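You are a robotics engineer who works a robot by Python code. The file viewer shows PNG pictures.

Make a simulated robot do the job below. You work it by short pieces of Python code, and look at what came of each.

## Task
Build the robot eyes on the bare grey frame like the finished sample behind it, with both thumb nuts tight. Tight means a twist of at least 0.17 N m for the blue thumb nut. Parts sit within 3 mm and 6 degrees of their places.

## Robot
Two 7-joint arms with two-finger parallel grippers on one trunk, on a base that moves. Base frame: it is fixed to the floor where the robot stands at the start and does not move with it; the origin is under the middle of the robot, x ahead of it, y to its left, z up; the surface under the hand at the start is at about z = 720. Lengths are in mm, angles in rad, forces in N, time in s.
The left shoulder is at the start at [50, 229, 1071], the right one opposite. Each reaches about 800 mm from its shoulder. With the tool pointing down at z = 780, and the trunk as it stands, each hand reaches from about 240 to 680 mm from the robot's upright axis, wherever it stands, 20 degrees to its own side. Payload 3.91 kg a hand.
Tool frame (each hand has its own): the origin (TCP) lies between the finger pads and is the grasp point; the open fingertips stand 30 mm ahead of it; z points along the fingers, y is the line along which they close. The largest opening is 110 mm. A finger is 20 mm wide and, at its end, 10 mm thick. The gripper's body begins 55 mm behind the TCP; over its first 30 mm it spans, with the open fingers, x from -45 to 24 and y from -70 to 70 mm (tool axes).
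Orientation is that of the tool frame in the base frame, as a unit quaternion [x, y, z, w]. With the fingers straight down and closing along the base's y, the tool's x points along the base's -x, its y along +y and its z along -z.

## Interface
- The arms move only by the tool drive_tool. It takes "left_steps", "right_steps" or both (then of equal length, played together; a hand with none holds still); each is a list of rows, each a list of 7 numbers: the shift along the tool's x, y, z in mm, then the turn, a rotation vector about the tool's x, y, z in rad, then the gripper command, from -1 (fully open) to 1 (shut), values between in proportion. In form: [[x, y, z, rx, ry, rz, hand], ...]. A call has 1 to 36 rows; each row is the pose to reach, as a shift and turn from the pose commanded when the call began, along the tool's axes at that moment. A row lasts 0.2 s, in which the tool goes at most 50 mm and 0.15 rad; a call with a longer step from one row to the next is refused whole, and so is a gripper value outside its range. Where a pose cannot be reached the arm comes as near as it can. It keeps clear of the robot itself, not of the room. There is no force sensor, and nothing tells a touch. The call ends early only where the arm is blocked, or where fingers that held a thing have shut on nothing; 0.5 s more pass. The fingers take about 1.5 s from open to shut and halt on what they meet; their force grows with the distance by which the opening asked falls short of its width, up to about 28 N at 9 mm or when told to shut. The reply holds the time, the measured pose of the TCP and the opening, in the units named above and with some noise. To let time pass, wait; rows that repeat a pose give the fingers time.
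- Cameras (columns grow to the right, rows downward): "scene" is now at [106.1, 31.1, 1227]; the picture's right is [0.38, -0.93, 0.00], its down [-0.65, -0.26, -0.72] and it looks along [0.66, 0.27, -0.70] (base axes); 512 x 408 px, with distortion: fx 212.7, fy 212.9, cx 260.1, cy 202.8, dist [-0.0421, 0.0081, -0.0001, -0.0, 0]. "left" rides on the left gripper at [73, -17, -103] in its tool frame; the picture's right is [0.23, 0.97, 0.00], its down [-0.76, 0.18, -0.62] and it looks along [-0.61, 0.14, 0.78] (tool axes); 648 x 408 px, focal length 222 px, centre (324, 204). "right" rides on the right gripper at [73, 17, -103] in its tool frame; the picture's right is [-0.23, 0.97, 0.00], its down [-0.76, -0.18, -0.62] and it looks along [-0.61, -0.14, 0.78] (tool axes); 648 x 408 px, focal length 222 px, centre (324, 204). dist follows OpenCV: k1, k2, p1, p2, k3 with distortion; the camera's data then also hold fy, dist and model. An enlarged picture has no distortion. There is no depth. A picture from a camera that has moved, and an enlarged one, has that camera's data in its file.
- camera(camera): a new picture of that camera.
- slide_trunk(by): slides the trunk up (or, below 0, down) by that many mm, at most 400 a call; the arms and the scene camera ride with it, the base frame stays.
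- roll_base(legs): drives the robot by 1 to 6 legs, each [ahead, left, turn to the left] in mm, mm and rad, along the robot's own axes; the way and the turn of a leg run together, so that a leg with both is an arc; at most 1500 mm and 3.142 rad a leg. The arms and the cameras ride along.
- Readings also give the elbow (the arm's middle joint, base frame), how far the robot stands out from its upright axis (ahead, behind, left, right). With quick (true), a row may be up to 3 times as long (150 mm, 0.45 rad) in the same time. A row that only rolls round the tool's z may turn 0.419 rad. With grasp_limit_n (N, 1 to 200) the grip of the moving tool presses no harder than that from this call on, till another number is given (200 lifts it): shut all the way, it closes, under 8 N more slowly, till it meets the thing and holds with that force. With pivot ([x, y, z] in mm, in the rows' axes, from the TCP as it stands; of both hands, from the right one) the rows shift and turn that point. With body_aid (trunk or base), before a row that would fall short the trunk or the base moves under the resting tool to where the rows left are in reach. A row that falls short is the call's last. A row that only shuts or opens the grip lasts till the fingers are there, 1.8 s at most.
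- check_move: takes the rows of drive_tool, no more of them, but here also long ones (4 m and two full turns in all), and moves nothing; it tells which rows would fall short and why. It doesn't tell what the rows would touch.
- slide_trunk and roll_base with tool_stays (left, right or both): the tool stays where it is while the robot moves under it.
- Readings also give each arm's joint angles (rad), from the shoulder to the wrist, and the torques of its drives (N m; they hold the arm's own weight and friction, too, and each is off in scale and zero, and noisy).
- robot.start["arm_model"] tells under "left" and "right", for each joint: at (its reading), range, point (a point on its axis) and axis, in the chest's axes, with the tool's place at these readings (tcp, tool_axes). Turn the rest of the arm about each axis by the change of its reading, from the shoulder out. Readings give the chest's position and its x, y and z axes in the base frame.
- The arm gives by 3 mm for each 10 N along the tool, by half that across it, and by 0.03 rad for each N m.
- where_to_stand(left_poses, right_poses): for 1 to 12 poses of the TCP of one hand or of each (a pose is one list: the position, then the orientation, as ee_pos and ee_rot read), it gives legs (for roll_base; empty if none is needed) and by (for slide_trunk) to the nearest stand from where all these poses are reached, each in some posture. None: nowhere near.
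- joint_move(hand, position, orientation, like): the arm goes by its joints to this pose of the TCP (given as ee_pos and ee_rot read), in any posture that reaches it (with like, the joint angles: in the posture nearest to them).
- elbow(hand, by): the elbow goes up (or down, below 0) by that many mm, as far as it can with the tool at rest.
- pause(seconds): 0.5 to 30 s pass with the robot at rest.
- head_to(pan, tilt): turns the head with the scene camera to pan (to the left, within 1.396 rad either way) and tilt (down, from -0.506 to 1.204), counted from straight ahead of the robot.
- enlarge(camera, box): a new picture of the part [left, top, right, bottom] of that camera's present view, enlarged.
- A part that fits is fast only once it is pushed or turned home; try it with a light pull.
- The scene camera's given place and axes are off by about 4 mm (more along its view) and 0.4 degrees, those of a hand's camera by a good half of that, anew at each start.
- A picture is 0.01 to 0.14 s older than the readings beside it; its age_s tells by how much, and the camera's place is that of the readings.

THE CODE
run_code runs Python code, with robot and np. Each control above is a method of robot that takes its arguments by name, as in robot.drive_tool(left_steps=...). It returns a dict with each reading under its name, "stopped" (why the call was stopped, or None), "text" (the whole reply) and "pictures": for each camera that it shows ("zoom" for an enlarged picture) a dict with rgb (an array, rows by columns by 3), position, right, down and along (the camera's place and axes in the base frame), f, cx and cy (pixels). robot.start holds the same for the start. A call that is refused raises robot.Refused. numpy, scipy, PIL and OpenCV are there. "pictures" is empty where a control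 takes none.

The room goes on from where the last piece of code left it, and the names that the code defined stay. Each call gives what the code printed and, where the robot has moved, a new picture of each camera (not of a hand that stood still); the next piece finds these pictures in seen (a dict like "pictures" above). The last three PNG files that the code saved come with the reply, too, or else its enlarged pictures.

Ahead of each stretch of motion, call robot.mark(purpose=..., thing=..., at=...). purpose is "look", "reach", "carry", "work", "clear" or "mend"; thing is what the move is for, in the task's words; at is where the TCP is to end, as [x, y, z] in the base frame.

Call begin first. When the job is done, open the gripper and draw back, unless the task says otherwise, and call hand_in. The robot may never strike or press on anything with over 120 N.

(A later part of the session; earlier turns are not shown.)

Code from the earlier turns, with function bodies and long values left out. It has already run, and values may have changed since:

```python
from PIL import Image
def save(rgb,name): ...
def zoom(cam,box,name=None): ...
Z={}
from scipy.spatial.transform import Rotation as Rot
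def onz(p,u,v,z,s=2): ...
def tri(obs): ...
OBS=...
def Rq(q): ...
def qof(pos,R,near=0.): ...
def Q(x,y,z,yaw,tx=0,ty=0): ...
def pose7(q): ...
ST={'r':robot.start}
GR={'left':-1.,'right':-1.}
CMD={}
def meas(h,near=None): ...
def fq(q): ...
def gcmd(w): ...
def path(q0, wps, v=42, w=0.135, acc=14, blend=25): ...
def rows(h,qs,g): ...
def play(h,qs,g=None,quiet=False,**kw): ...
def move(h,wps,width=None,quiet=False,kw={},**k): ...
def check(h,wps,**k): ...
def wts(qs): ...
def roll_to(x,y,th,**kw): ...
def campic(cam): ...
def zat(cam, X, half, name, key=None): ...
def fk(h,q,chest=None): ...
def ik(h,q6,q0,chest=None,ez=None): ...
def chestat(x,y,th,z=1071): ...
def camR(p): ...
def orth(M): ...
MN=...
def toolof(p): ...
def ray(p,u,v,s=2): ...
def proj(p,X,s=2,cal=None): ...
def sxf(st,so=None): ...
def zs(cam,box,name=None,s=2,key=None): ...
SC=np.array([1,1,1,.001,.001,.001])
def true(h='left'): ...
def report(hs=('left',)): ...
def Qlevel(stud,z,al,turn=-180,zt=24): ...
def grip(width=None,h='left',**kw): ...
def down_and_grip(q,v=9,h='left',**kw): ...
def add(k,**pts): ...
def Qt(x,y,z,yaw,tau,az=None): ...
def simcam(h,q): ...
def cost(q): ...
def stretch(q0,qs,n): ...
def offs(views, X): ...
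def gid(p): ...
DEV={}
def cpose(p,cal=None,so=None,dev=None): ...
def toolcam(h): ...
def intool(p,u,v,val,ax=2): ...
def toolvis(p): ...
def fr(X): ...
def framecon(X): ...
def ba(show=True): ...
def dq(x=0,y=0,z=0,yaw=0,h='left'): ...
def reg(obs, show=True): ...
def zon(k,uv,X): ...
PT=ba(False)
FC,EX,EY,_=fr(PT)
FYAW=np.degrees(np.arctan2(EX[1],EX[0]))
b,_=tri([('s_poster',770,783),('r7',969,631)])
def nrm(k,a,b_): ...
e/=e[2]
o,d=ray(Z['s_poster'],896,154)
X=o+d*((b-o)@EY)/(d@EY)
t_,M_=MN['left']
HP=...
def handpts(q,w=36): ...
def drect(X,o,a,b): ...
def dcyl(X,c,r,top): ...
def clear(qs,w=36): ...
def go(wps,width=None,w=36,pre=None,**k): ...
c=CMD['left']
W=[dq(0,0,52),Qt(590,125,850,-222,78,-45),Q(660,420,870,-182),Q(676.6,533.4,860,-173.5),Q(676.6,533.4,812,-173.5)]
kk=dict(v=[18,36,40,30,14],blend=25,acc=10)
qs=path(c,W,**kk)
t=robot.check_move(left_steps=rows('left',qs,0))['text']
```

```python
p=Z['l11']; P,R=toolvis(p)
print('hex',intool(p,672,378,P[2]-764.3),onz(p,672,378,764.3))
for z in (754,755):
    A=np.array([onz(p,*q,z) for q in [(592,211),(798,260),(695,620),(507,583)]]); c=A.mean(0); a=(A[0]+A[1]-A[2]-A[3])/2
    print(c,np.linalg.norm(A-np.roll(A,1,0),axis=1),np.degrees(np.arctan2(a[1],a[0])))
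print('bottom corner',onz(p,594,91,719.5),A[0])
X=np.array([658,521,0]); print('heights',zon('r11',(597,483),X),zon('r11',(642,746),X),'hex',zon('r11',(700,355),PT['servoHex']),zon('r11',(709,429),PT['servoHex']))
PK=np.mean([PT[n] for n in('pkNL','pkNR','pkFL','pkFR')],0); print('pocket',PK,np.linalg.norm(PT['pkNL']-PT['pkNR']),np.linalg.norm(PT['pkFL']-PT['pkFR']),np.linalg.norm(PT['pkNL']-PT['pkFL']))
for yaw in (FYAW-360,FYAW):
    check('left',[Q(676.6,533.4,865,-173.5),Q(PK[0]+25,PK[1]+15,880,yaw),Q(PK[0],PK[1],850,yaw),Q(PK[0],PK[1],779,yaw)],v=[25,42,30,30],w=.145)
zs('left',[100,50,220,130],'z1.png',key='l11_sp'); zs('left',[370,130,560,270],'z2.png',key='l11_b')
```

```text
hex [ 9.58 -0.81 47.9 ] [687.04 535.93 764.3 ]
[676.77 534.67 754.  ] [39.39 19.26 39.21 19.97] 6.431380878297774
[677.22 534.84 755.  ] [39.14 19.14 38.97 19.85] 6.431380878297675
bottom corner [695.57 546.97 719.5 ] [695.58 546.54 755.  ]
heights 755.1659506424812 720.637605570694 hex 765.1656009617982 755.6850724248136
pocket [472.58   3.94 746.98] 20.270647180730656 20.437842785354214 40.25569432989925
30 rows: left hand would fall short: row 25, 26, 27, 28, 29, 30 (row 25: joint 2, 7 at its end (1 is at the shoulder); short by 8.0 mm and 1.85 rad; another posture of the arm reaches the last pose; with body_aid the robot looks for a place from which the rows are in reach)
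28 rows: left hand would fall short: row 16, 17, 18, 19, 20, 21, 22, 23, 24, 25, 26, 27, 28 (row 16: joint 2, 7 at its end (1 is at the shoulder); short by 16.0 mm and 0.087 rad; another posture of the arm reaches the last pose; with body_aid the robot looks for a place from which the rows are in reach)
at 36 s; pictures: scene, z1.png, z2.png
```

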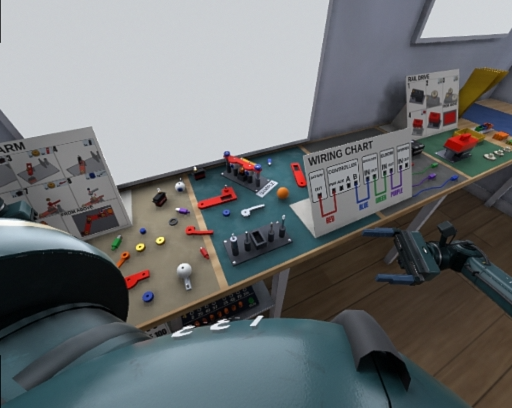

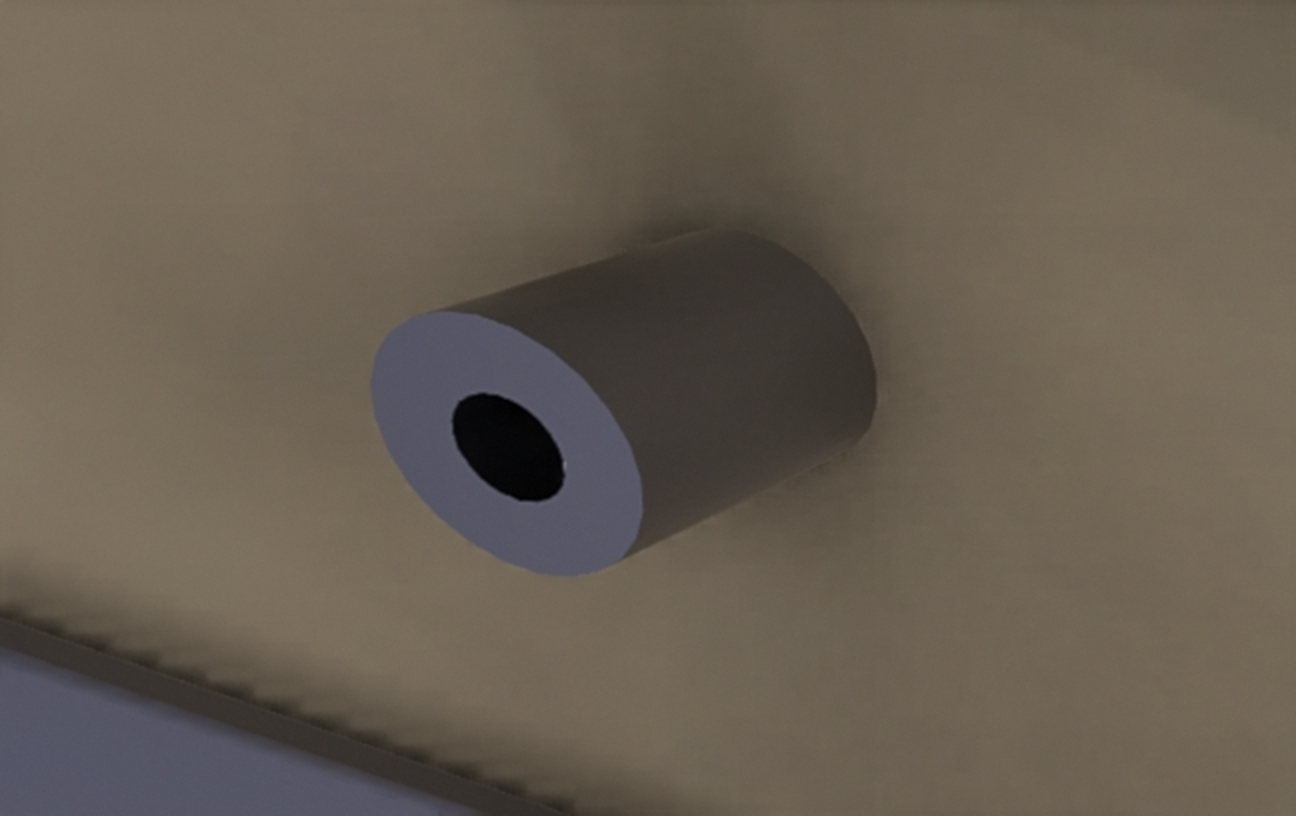

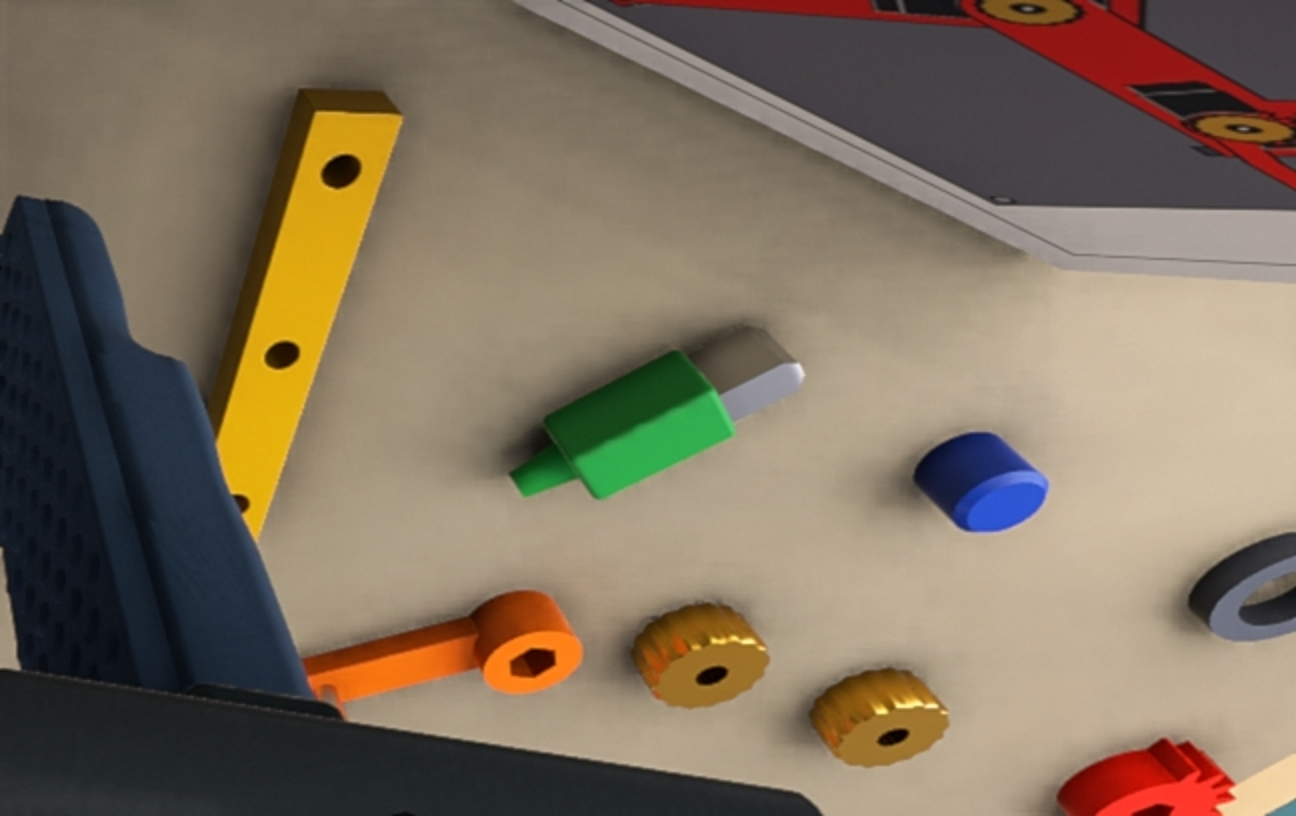

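```python
add('l11_sp',spL=(509,447)); add('l11_b',linkH3=(341,171),linkH2=(282,354.5),hornHex=(533,663)); add('l11',servoHex=(672,378))
robot.mark(purpose='reach',thing='servo',at=[677,535,773])
down_and_grip(Q(676.6,534.5,773,-173.6),v=10)
zat('left',[677,534,750],36,'z1.png','l12')
cN=(np.array(ST['r']['chest position']),np.array(ST['r']['chest axes']).T)
qa,e=ik('left',Q(660,500,900,-173.6),np.array(ST['r']['left_joint angles']))
for seed in ([1.64,.71,-1.9,1.85,1.5,-1.3,1.9],[1.64,.71,-1.9,1.85,-1.6,1.3,-1.2]):
    qb,e=ik('left',Q(PK[0]+10,PK[1]+5,920,FYAW),np.array(seed),ez=1110); print(qa,qb,e)
    for t in np.linspace(0,1,9):
        P,R,pts=fk('left',qa+(qb-qa)*t); print('  ',P,R[:,2],pts[3],'servo bottom',P+R@[0,0,55])
```

```text
t 38.3 stopped None chest [66.4, 226.0, 1070.5]
left tool [ 676.44  535.87  772.83 -173.28   -0.09    0.15] err [-0.16  1.37 -0.17  0.32 -0.09  0.15] read err [ 1.7  1.  -0.2] w 19.1
  q [-0.335, 2.129, -1.148, 1.548, -0.052, 0.553, -0.311] elbow [518.2, 463.8, 1208.9] tau [3.06, 15.26, 0.04, -2.15, 0.0, -0.08, 0.1]
[-0.2   2.5  -1.22  1.76 -0.02  0.72 -0.28] [ 1.75  0.81 -1.67  1.9   1.7  -1.56  1.91] 0.00018285372726800232
   [660. 500. 900.] [ 0.  0. -1.] [ 463.34  418.2  1302.28] servo bottom [660. 500. 845.]
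   [695.78 470.49 846.32] [ 0.26 -0.24 -0.93] [ 462.53  491.29 1260.99] servo bottom [710.27 457.25 794.95]
   [723.28 425.64 798.94] [ 0.44 -0.33 -0.83] [ 469.44  537.53 1200.54] servo bottom [747.59 407.33 753.12]
   [733.61 357.6  757.94] [ 0.5  -0.35 -0.79] [ 486.48  551.54 1134.32] servo bottom [761.14 338.53 714.31]
   [720.85 264.48 734.83] [ 0.44 -0.36 -0.82] [ 512.41  533.33 1076.81] servo bottom [745.12 244.92 689.52]
   [682.16 160.38 742.72] [ 0.29 -0.37 -0.88] [ 542.43  488.16 1040.6 ] servo bottom [698.26 140.06 694.22]
   [620.88  70.91 783.9 ] [ 0.11 -0.34 -0.93] [ 569.18  425.4  1033.8 ] servo bottom [627.06  52.3  732.51]
   [548.84  18.32 847.65] [-0.01 -0.21 -0.98] [ 584.29  356.61 1058.44] servo bottom [548.07   6.58 793.93]
   [482.58   8.94 920.  ] [ 0.  0. -1.] [ 580.23  293.21 1110.05] servo bottom [482.59   8.94 865.  ]
[-0.2   2.5  -1.22  1.76 -0.02  0.72 -0.28] [ 1.75  0.81 -1.67  1.9  -1.44  1.56 -1.23] 0.00017767806040896124
   [660. 500. 900.] [ 0.  0. -1.] [ 463.34  418.2  1302.28] servo bottom [660. 500. 845.]
   [611.48 474.69 841.61] [-0.18 -0.22 -0.96] [ 462.53  491.28 1261.  ] servo bottom [601.58 462.66 788.87]
   [570.29 417.77 795.1 ] [-0.36 -0.37 -0.85] [ 469.42  537.53 1200.56] servo bottom [550.34 397.17 748.17]
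   [536.96 343.63 769.31] [-0.53 -0.42 -0.73] [ 486.46  551.55 1134.36] servo bottom [507.59 320.51 728.96]
   [511.38 265.48 765.29] [-0.66 -0.35 -0.66] [ 512.39  533.36 1076.85] servo bottom [475.05 246.2  728.78]
   [494.03 191.51 779.81] [-0.7  -0.21 -0.69] [ 542.41  488.21 1040.64] servo bottom [455.7  180.2  742.03]
   [485.27 124.33 810.  ] [-0.6  -0.06 -0.8 ] [ 569.16  425.48 1033.83] servo bottom [452.21 121.18 766.16]
   [483.33  63.46 855.98] [-0.36  0.02 -0.93] [ 584.29  356.7  1058.46] servo bottom [463.6   64.78 804.65]
   [482.58   8.94 920.  ] [ 0.  0. -1.] [ 580.25  293.32 1110.05] servo bottom [482.59   8.94 865.  ]
at 38 s; pictures: scene, left, z1.png
```

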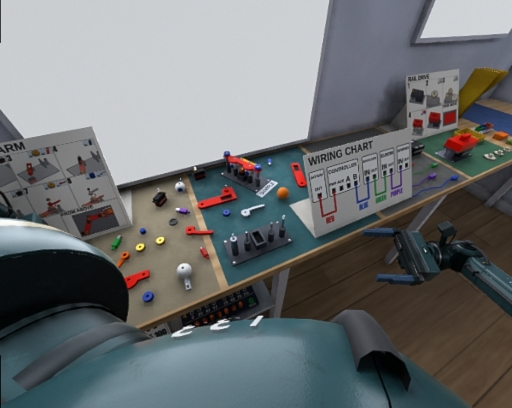

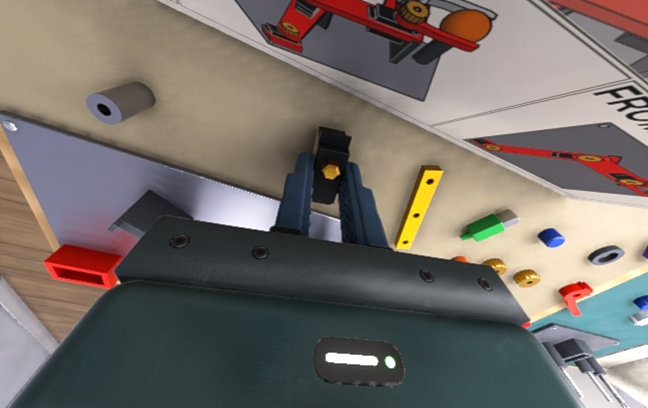

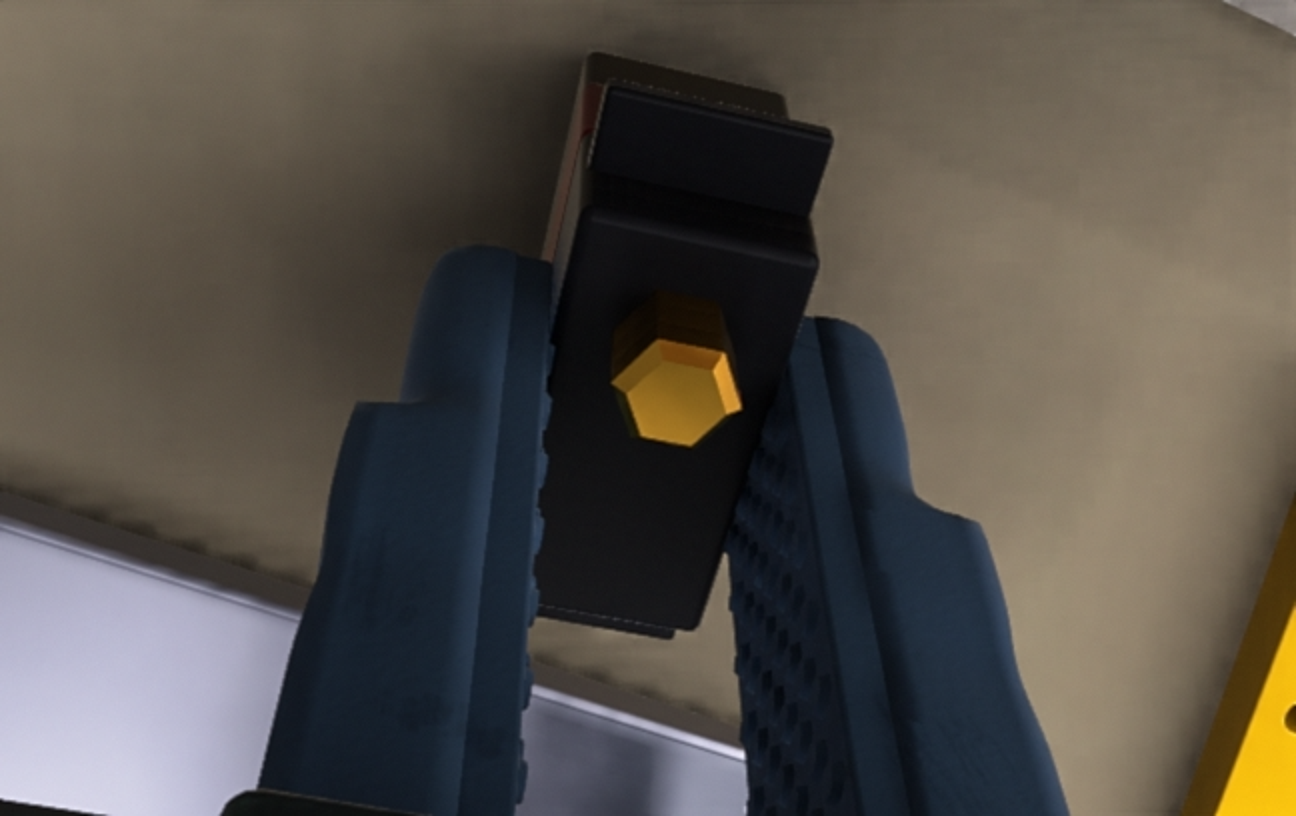

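```python
robot.mark(purpose='carry',thing='servo',at=[473,4,779])
go([dq(0,0,45),Q(660,500,868,-160)],v=[16,30],w=20)
ez=ST['r']['left_elbow'][2]
r=robot.elbow(hand='left',by=float(1075-ez)); ST['r']=r; print(r['stopped']); report()
W=[Q(PK[0]+25,PK[1]+15,885,FYAW),Q(PK[0],PK[1],875,FYAW),Q(PK[0],PK[1],850,FYAW)]
check('left',W+[Q(PK[0],PK[1],779,FYAW)],v=[42,25,14,20],w=.145)
W2=[w-np.array([0,0,0,2*np.pi,0,0]) for w in W]
check('left',W2+[Q(PK[0],PK[1],779,FYAW-360)],v=[42,25,14,20],w=.145)
```

```text
clear: poster 36 chart 607 studs 415 jig 29 sample 498 minz 752
7 every row is in reach
t 40.1 stopped None chest [66.4, 226.0, 1070.5]
left tool [ 659.81  500.19  867.53 -159.79   -0.33   -0.1 ] err [-0.19  0.19 -0.47  0.21 -0.33 -0.1 ] read err [ 0.3  1.5 -1.1] w 19.1
  q [-0.278, 2.44, -1.204, 1.752, 0.065, 0.649, -0.112] elbow [482.4, 417.6, 1285.7] tau [3.72, 13.4, -0.69, -2.64, -0.07, -0.05, 0.05]
None
t 43.4 stopped None chest [65.3, 225.5, 1071.1]
left tool [ 660.09  500.55  867.24 -159.85   -0.28   -0.06] err [ 0.09  0.55 -0.76  0.15 -0.28 -0.06] read err [ 0.6  1.8 -1.4] w 19.1
  q [1.515, 2.149, -1.593, 1.751, -1.546, 1.494, 0.831] elbow [385.4, 622.4, 1076.7] tau [-1.37, 1.03, 6.86, 0.75, 0.07, -0.1, 0.12]
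28 rows: left hand would fall short: row 13, 14, 15, 16, 17, 18, 19, 20, 21, 22, 23, 24, 25, 26, 27, 28 (row 13: joint 2, 7 at its end (1 is at the shoulder); short by 4.0 mm and 0.017 rad; another posture of the arm reaches the last pose; with body_aid the robot looks for a place from which the rows are in reach)
33 rows: left hand would fall short: row 24, 25, 26, 27, 28, 29, 30, 31, 32, 33 (row 24: joint 2, 7 at its end (1 is at the shoulder); short by 8.0 mm and 2.007 rad; another posture of the arm reaches the last pose; with body_aid the robot looks for a place from which the rows are in reach)
at 43 s; pictures: scene, left
```

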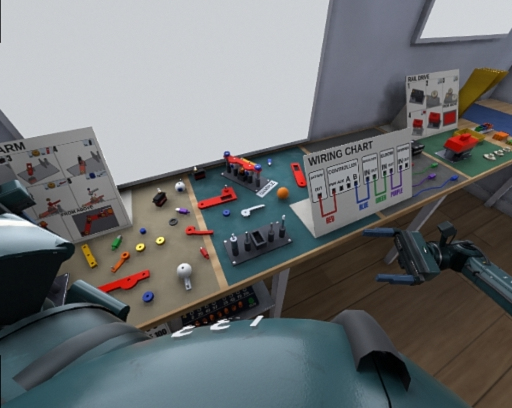

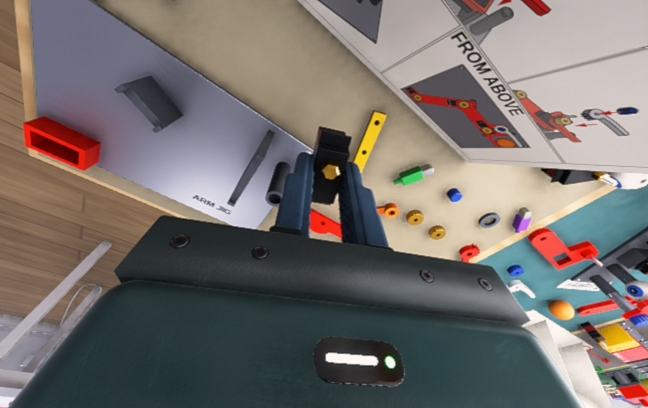

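```python
def rows(h,qs,g):
    q0=CMD[h];Ra=Rq(q0); g=np.broadcast_to(g,(len(qs),)); out=[]; prev=np.zeros(3)
    for q,gg in zip(qs,g):
        v=Rot.from_matrix(Ra.T@Rq(q)).as_rotvec(); n=np.linalg.norm(v)
        if n>1e-6:
            alt=v*(1-2*np.pi/n)
            if np.linalg.norm(alt-prev)<np.linalg.norm(v-prev): v=alt
        prev=v; out.append([float(x) for x in np.r_[Ra.T@(q[:3]-q0[:3]),v,gg]])
    return out
check('left',W2+[Q(PK[0],PK[1],779,FYAW-360)],v=[42,25,14,20],w=.145)
```

```text
33 rows: every row is in reach
at 43 s; pictures: scene
```

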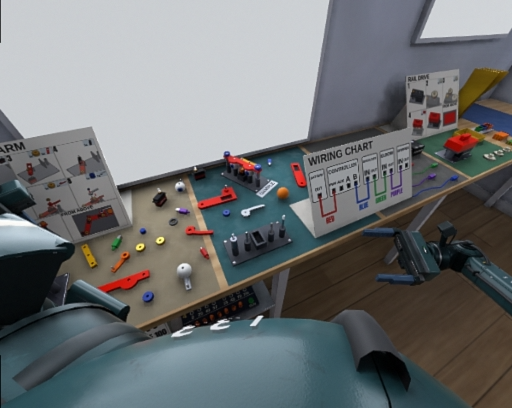

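```python
Y=FYAW-360
robot.mark(purpose='carry',thing='servo',at=[473,4,779])
go([Q(PK[0]+25,PK[1]+15,885,Y),Q(PK[0],PK[1],872,Y),Q(PK[0],PK[1],809,Y)],v=[42,25,13],w=20,acc=10)
zat('left',PK+[0,0,15],45,'z1.png','l13'); zat('left',PK+[0,0,25],95,'z2.png','l13w'); zat('right',PK+[0,0,15],50,'z3.png','r13')
```

```text
clear: poster 97 chart 96 studs 9 jig 57 sample 183 minz 779
35 every row is in reach
t 50.8 stopped None chest [65.8, 225.6, 1069.7]
left tool [ 471.59    5.57  809.14 -363.51   -0.      0.12] err [-1.    1.63  0.14 -0.17 -0.    0.12] read err [-0.58  1.06  0.1 ] w 19.1
  q [1.412, 0.777, -1.6, 1.887, -1.724, 1.471, -1.203] elbow [578.1, 285.1, 1032.4] tau [11.26, 0.74, 5.94, 1.52, -0.01, -0.06, 0.09]
at 51 s; pictures: scene, left, z1.png, z2.png, z3.png
```

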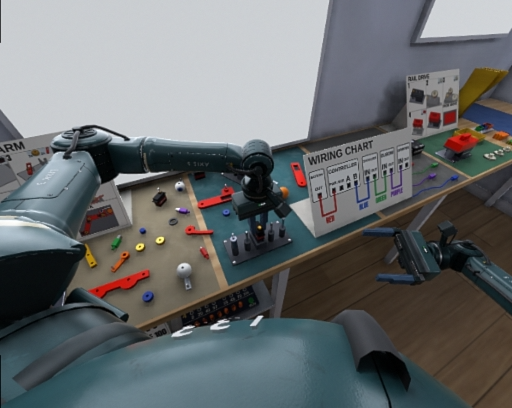

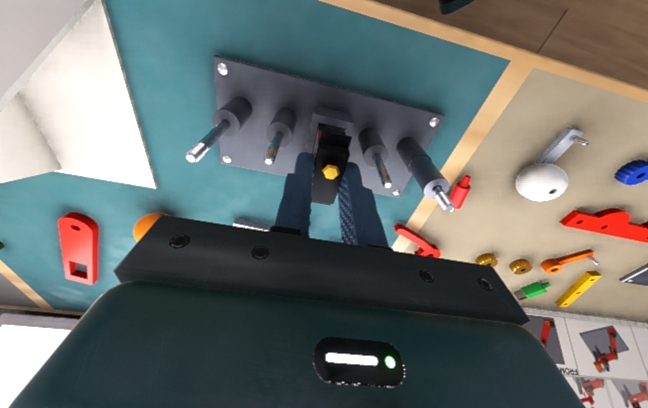

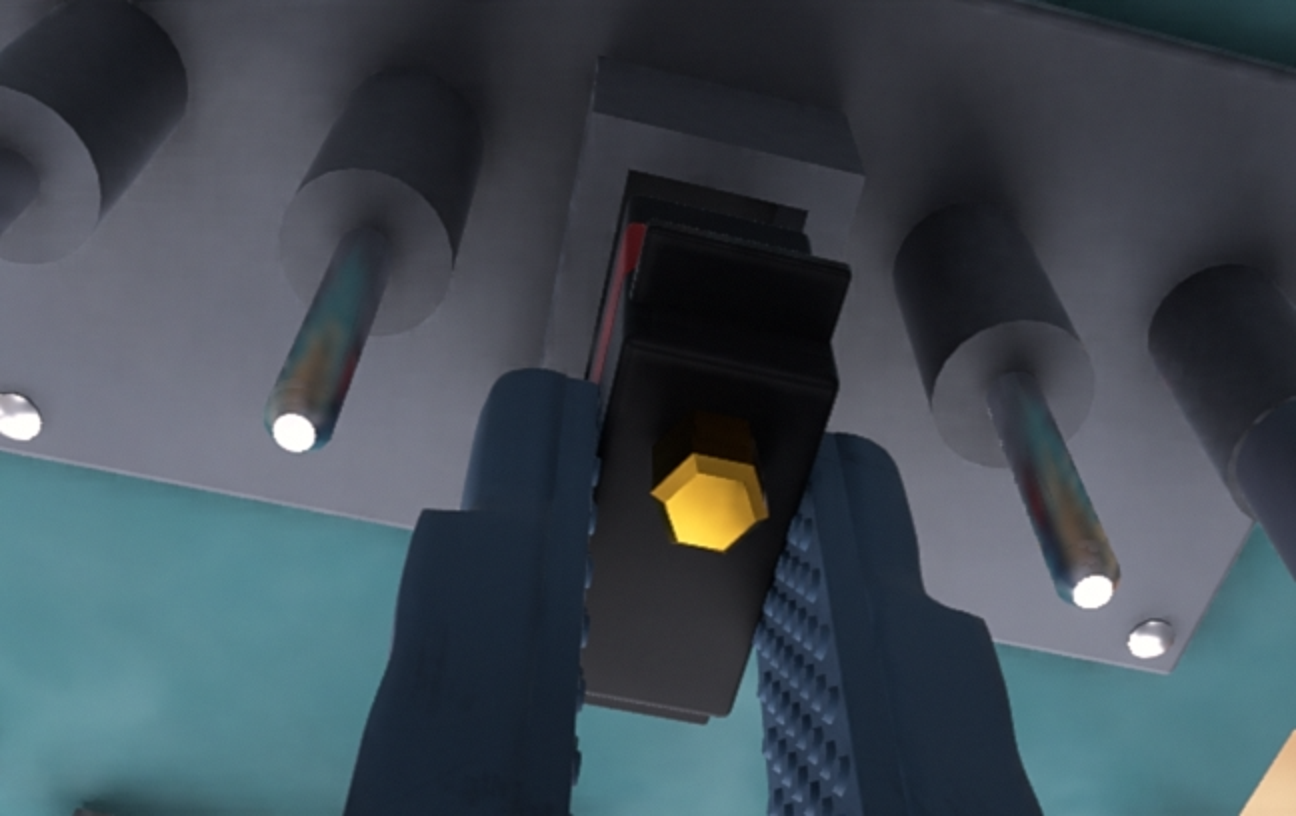

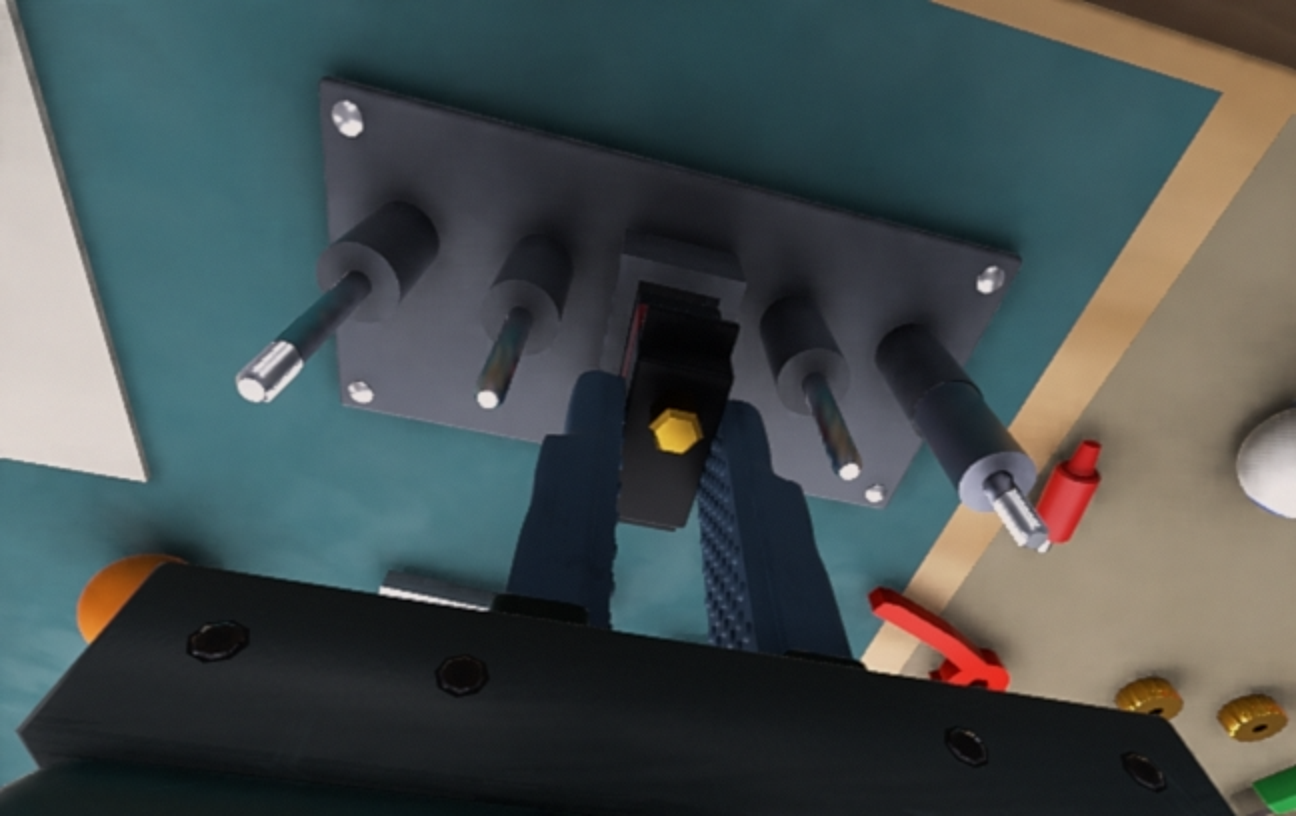

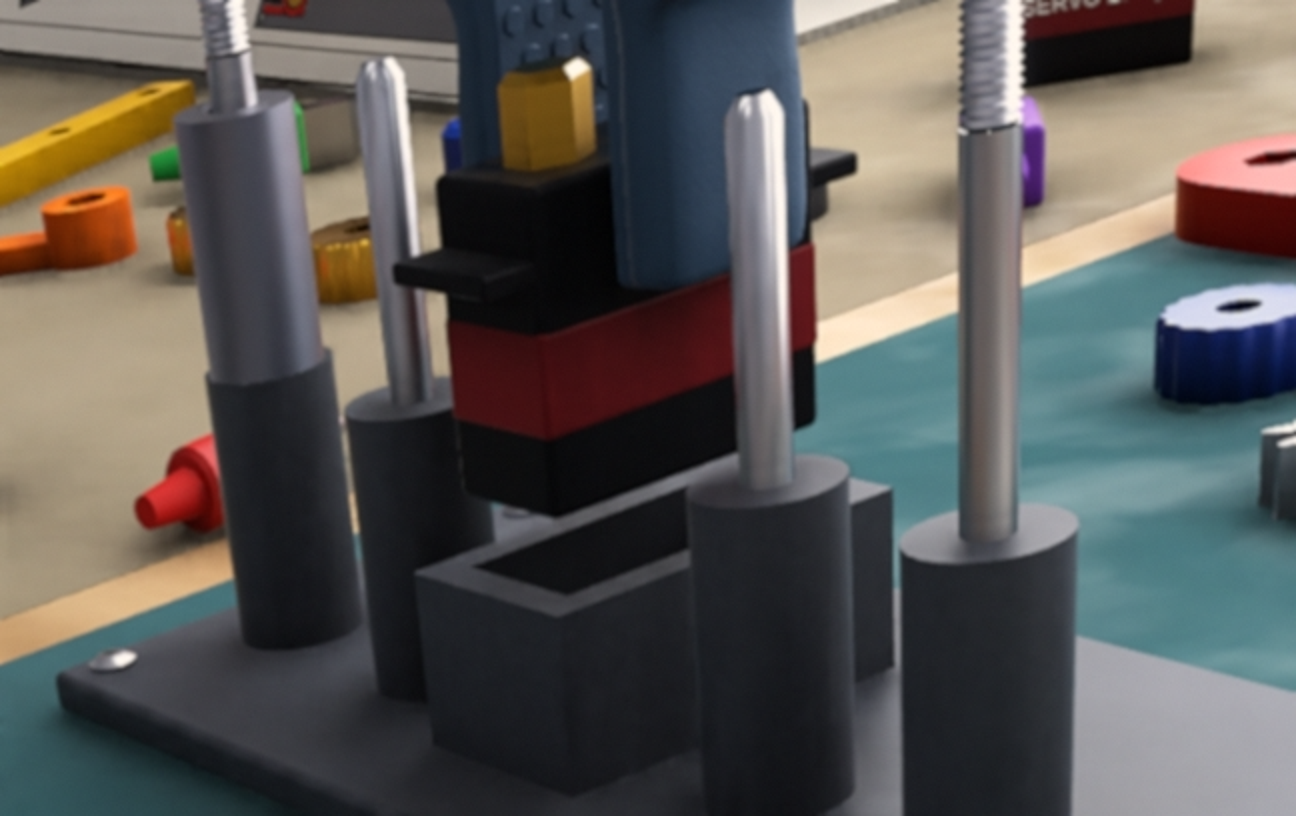

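```python
add('l13',pinR=(294,432),pinL=(1093,592),pkNR=(629,170),pkNL=(808,211),pkoNR=(593,111),pkoNL=(864,177),scrFL=(1150,638),svNR=(631,195),svNL=(807,234),svHex=(711,511))
add('l13w',studR=(251,388),studL=(1040,540),scrNR=(347,118),scrNL=(990,279),scrFR=(360,391))
add('r13',pinL=(380,60),pinR=(755,93),pkNL=(476,567),pkNR=(565,594),pkoNL=(415,572),pkoNR=(559,616),scrNL=(114,659),nutR=(1238,306),svNL=(466,493),svNR=(556,518),svHex=(545,63))
PT=ba(False); FC,EX,EY,_=fr(PT); FYAW=np.degrees(np.arctan2(EX[1],EX[0])); print('frame',FC,FYAW)
def F(X): return np.array([(X-FC)@EX,(X-FC)@EY,X[2]])
for n in ['studL','pinL','pkNL','pkNR','pkFL','svNL','svNR','svHex']: print(n,F(PT[n]),tri(OBS[n])[1])
P,R=toolvis(Z['l13']); print('tool',F(P),fq(qof(P,R,-6.3)),'dev',DEV[gid(Z['l13'])]/SC)
for n in ['svNL','svNR','svHex']: print(n,R.T@(PT[n]-P))
A=np.array([F(onz(Z['l13'],*q,PT['svHex'][2]-10)) for q in [(624,341),(839,383),(727,717)]]); print(A)
def bright(k,name,g=0.5):
    im=Image.fromarray((255*(Z[k]['rgb']/255.)**g).astype(np.uint8)); im.resize((im.width*2,im.height*2),Image.BICUBIC).save(name)
zat('left',PK+[-19,0,4],17,None,'l13c'); bright('l13c','z1.png')
zat('scene',PK+[-10,0,10],40,None,'s13'); bright('s13','z2.png')
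```

```text
left [-1.94 -0.82 -1.34 -1.46  2.38  2.27]
right [ 0.43  0.95 -0.72  1.35 -2.1   0.59]
scene [-2.43  0.72 -6.43 -2.04  0.33  0.99]
ft [ 9.64 55.61 29.84] stands [-0.13  0.42 -0.14 -0.13  0.83 -0.59] rms 0.557152317219017
frame [462.43   4.88 812.11] -3.3631146202659012
studL [ -0.    71.96 812.11] [0.05 0.24 0.1  0.07 0.11 0.45 0.15 0.05 0.19 0.36]
pinL [  0.03  35.98 800.06] [0.12 0.14 0.13 0.06 0.17 0.13 0.08 0.28 0.13 0.09 0.03]
pkNL [-10.11  10.14 747.1 ] [0.13 0.28 0.39 0.28 0.57 0.2  0.6  0.35 0.46 0.22]
pkNR [-10.15 -10.13 747.12] [0.42 0.35 0.34 0.29 0.24 0.22 0.6  0.59 0.31 0.14]
pkFL [ 30.15  10.21 747.12] [0.14 0.03 0.13 0.26 0.15 0.13]
svNL [-10.75   9.27 756.26] [0.01 0.01]
svNR [-10.74  -9.9  756.27] [0.14 0.14]
svHex [ -1.12  -0.24 801.53] [0.06 0.06]
tool [  9.73  -0.13 809.08] [ 472.13    4.18  809.08 -363.43    0.01    0.13] dev [ 0.57 -1.51 -0.05  0.13  0.08  1.31]
svNL [20.37  9.38 52.87]
svNR [20.34 -9.79 52.86]
svHex [10.83 -0.12  7.58]
[[-10.27 -10.   791.53]
 [-10.65   9.36 791.53]
 [ 28.2    9.19 791.53]]
at 51 s; pictures: z1.png, z2.png
```

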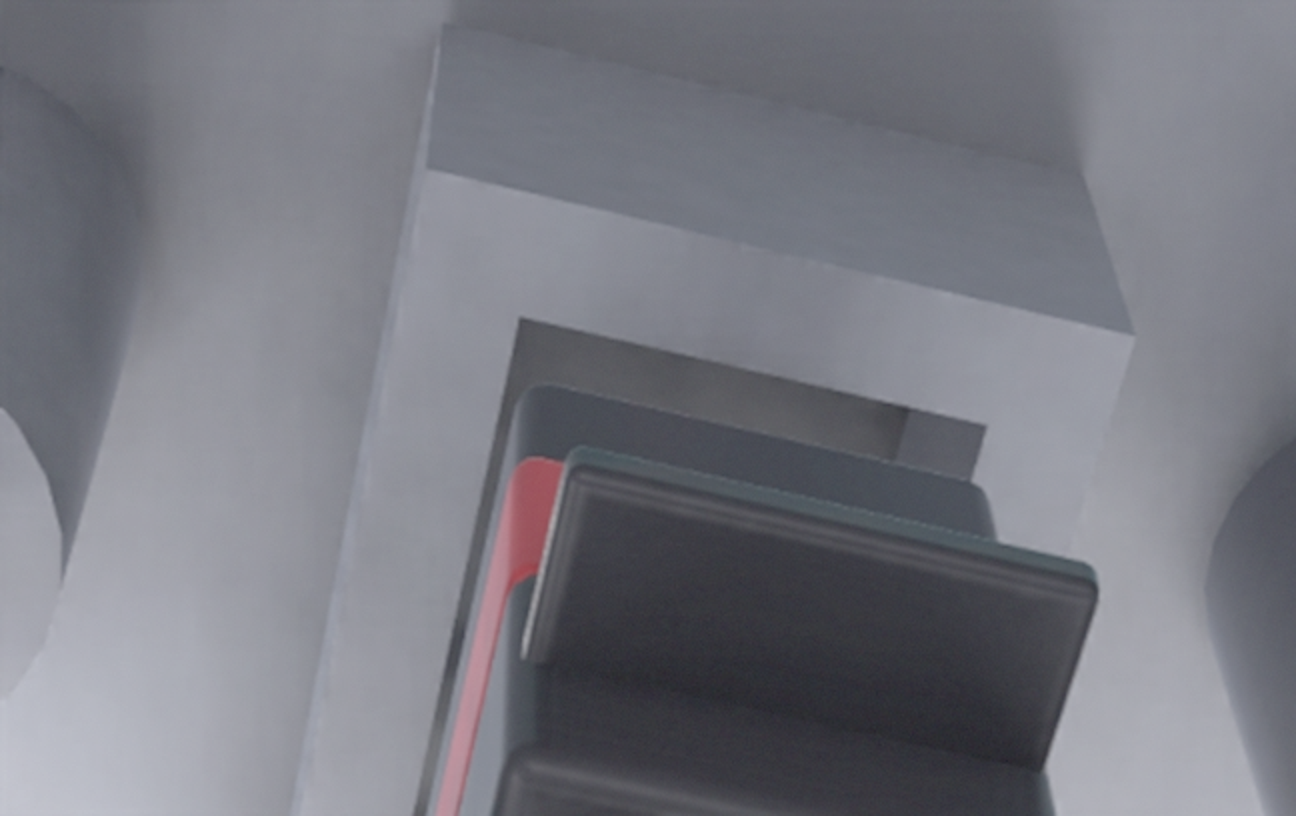

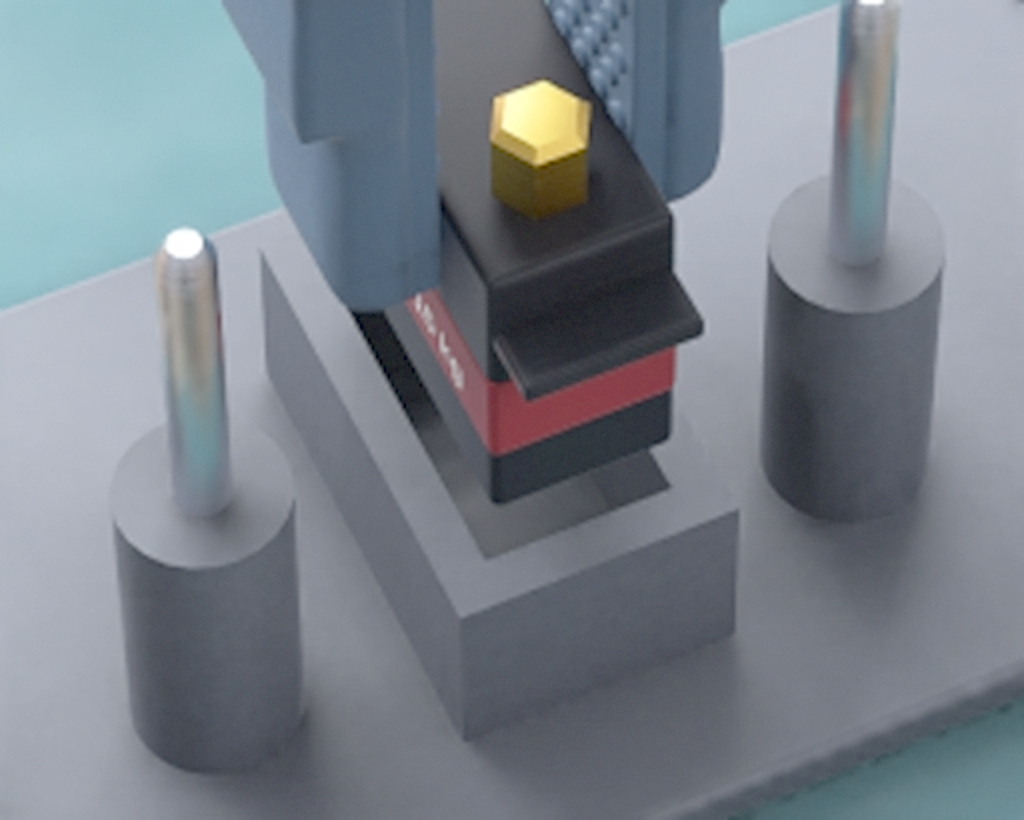

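```python
def df(x=0,y=0,z=0,yaw=0): v=EX*x+EY*y; return dq(v[0],v[1],z,yaw)
move('left',[df(1.1,0.25,-4),df(1.1,0.25,-13.5)],v=[4,3],acc=3,blend=1)
zat('left',PK+[0,0,15],45,'z1.png','l14'); zat('right',PK+[0,0,15],45,None,'r14'); bright('r14','z2.png',.7)
```

```text
t 52.4 stopped None chest [65.6, 225.6, 1069.7]
left tool [ 475.98    4.76  796.38 -363.33   -0.14    0.38] err [ 2.29  0.64  0.88  0.01 -0.14  0.38] read err [0.7  0.97 0.2 ] w 19.1
  q [1.386, 0.778, -1.611, 1.871, -1.742, 1.447, -1.215] elbow [577.6, 285.6, 1025.7] tau [11.38, 1.87, 5.85, 0.61, -0.62, 0.15, 0.08]
at 52 s; pictures: scene, left, z1.png, z2.png
```

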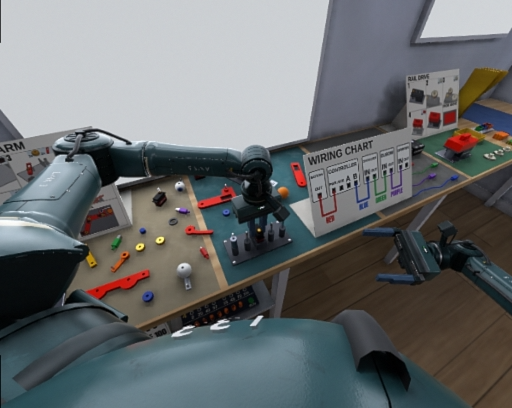

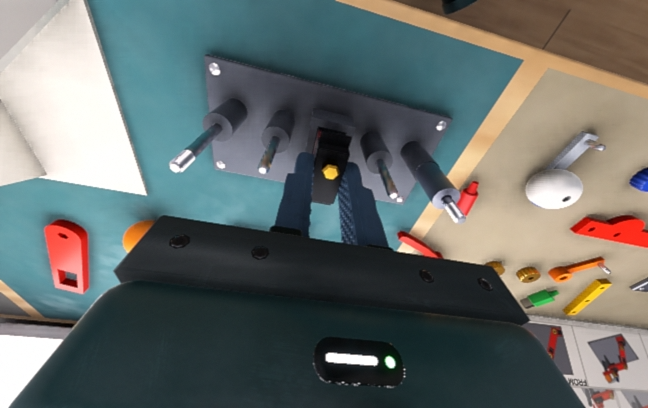

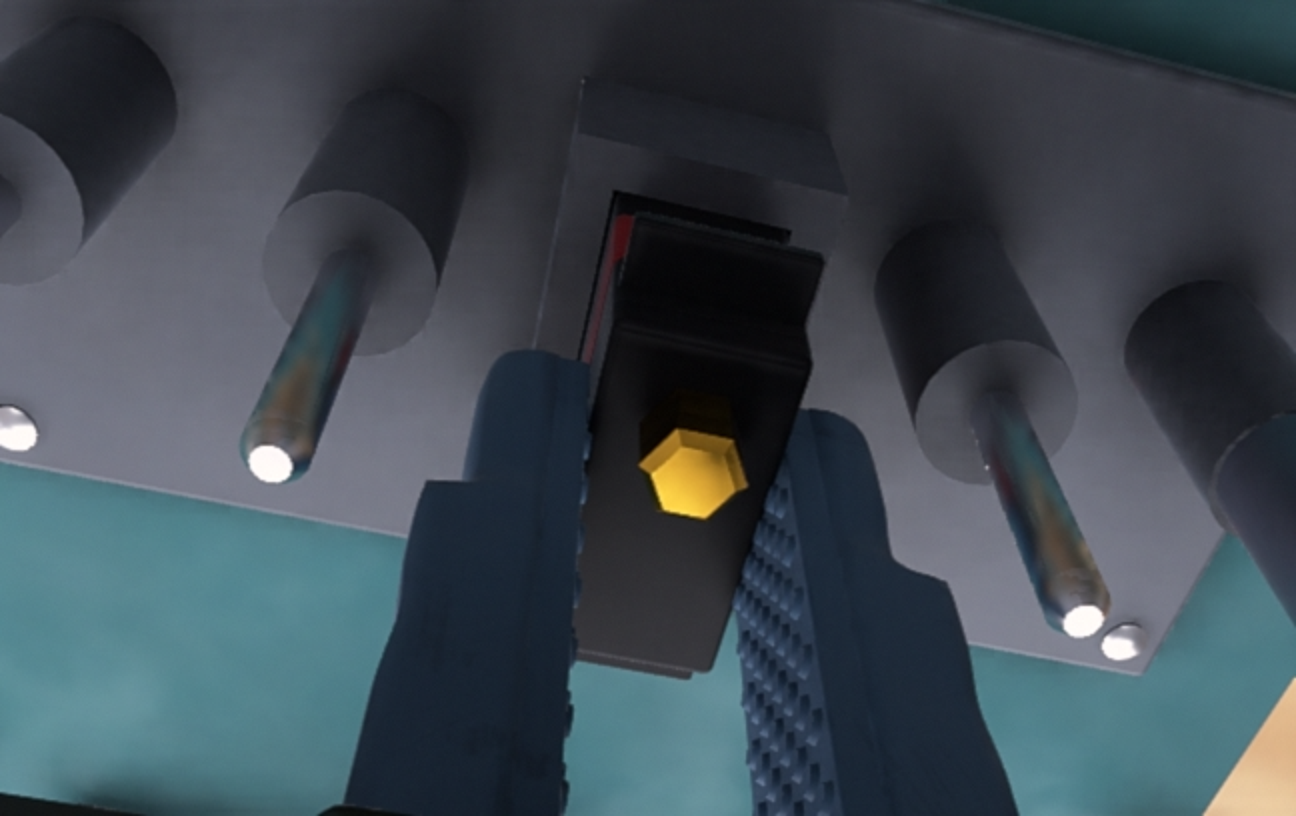

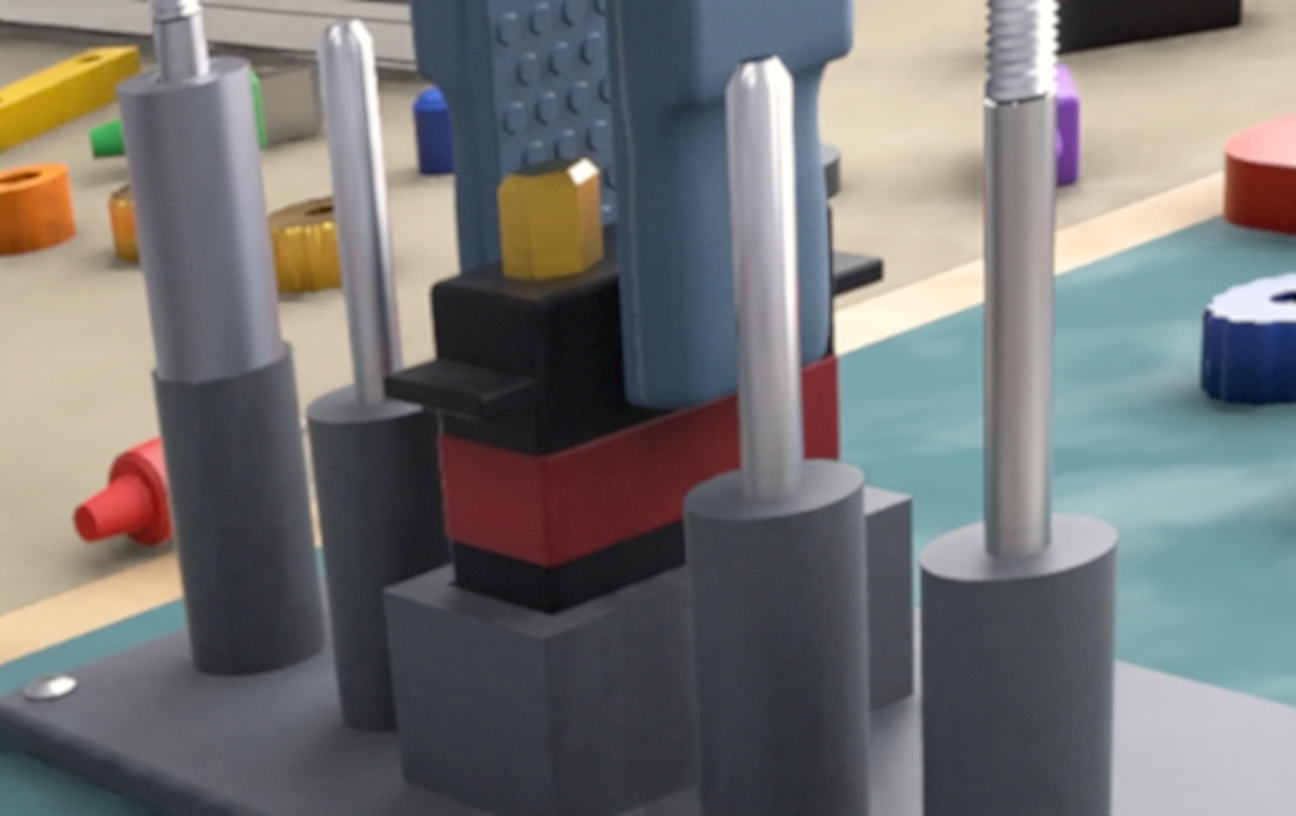

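```python
robot.mark(purpose='work',thing='servo',at=[473,4,778])
move('left',[df(0,0,-21)],v=4,acc=3)
zat('left',PK+[0,0,15],45,'z1.png','l15'); zat('right',PK+[0,0,15],45,None,'r15'); bright('r15','z2.png',.7)
print(PT['S_hex'],PT['S_nutN'],PT['S_pinN'],PT['S_lpM'])
```

```text
t 54.1 stopped None chest [65.1, 227.3, 1069.0]
left tool [ 473.71    3.22  779.27 -363.34   -0.2     0.15] err [ 0.01 -0.9   4.77 -0.01 -0.2   0.15] read err [1.1  1.17 3.2 ] w 19.1
  q [1.354, 0.77, -1.627, 1.855, -1.778, 1.415, -1.216] elbow [578.6, 285.7, 1018.8] tau [10.02, 2.02, 3.73, 0.48, -0.87, 0.14, 0.11]
[757.25 -81.65 773.3 ] [ 692.34 -112.56  812.3 ] [725.12 -97.61 800.68] [ 775.5  -120.58  780.61]
at 54 s; pictures: scene, left, z1.png, z2.png
```

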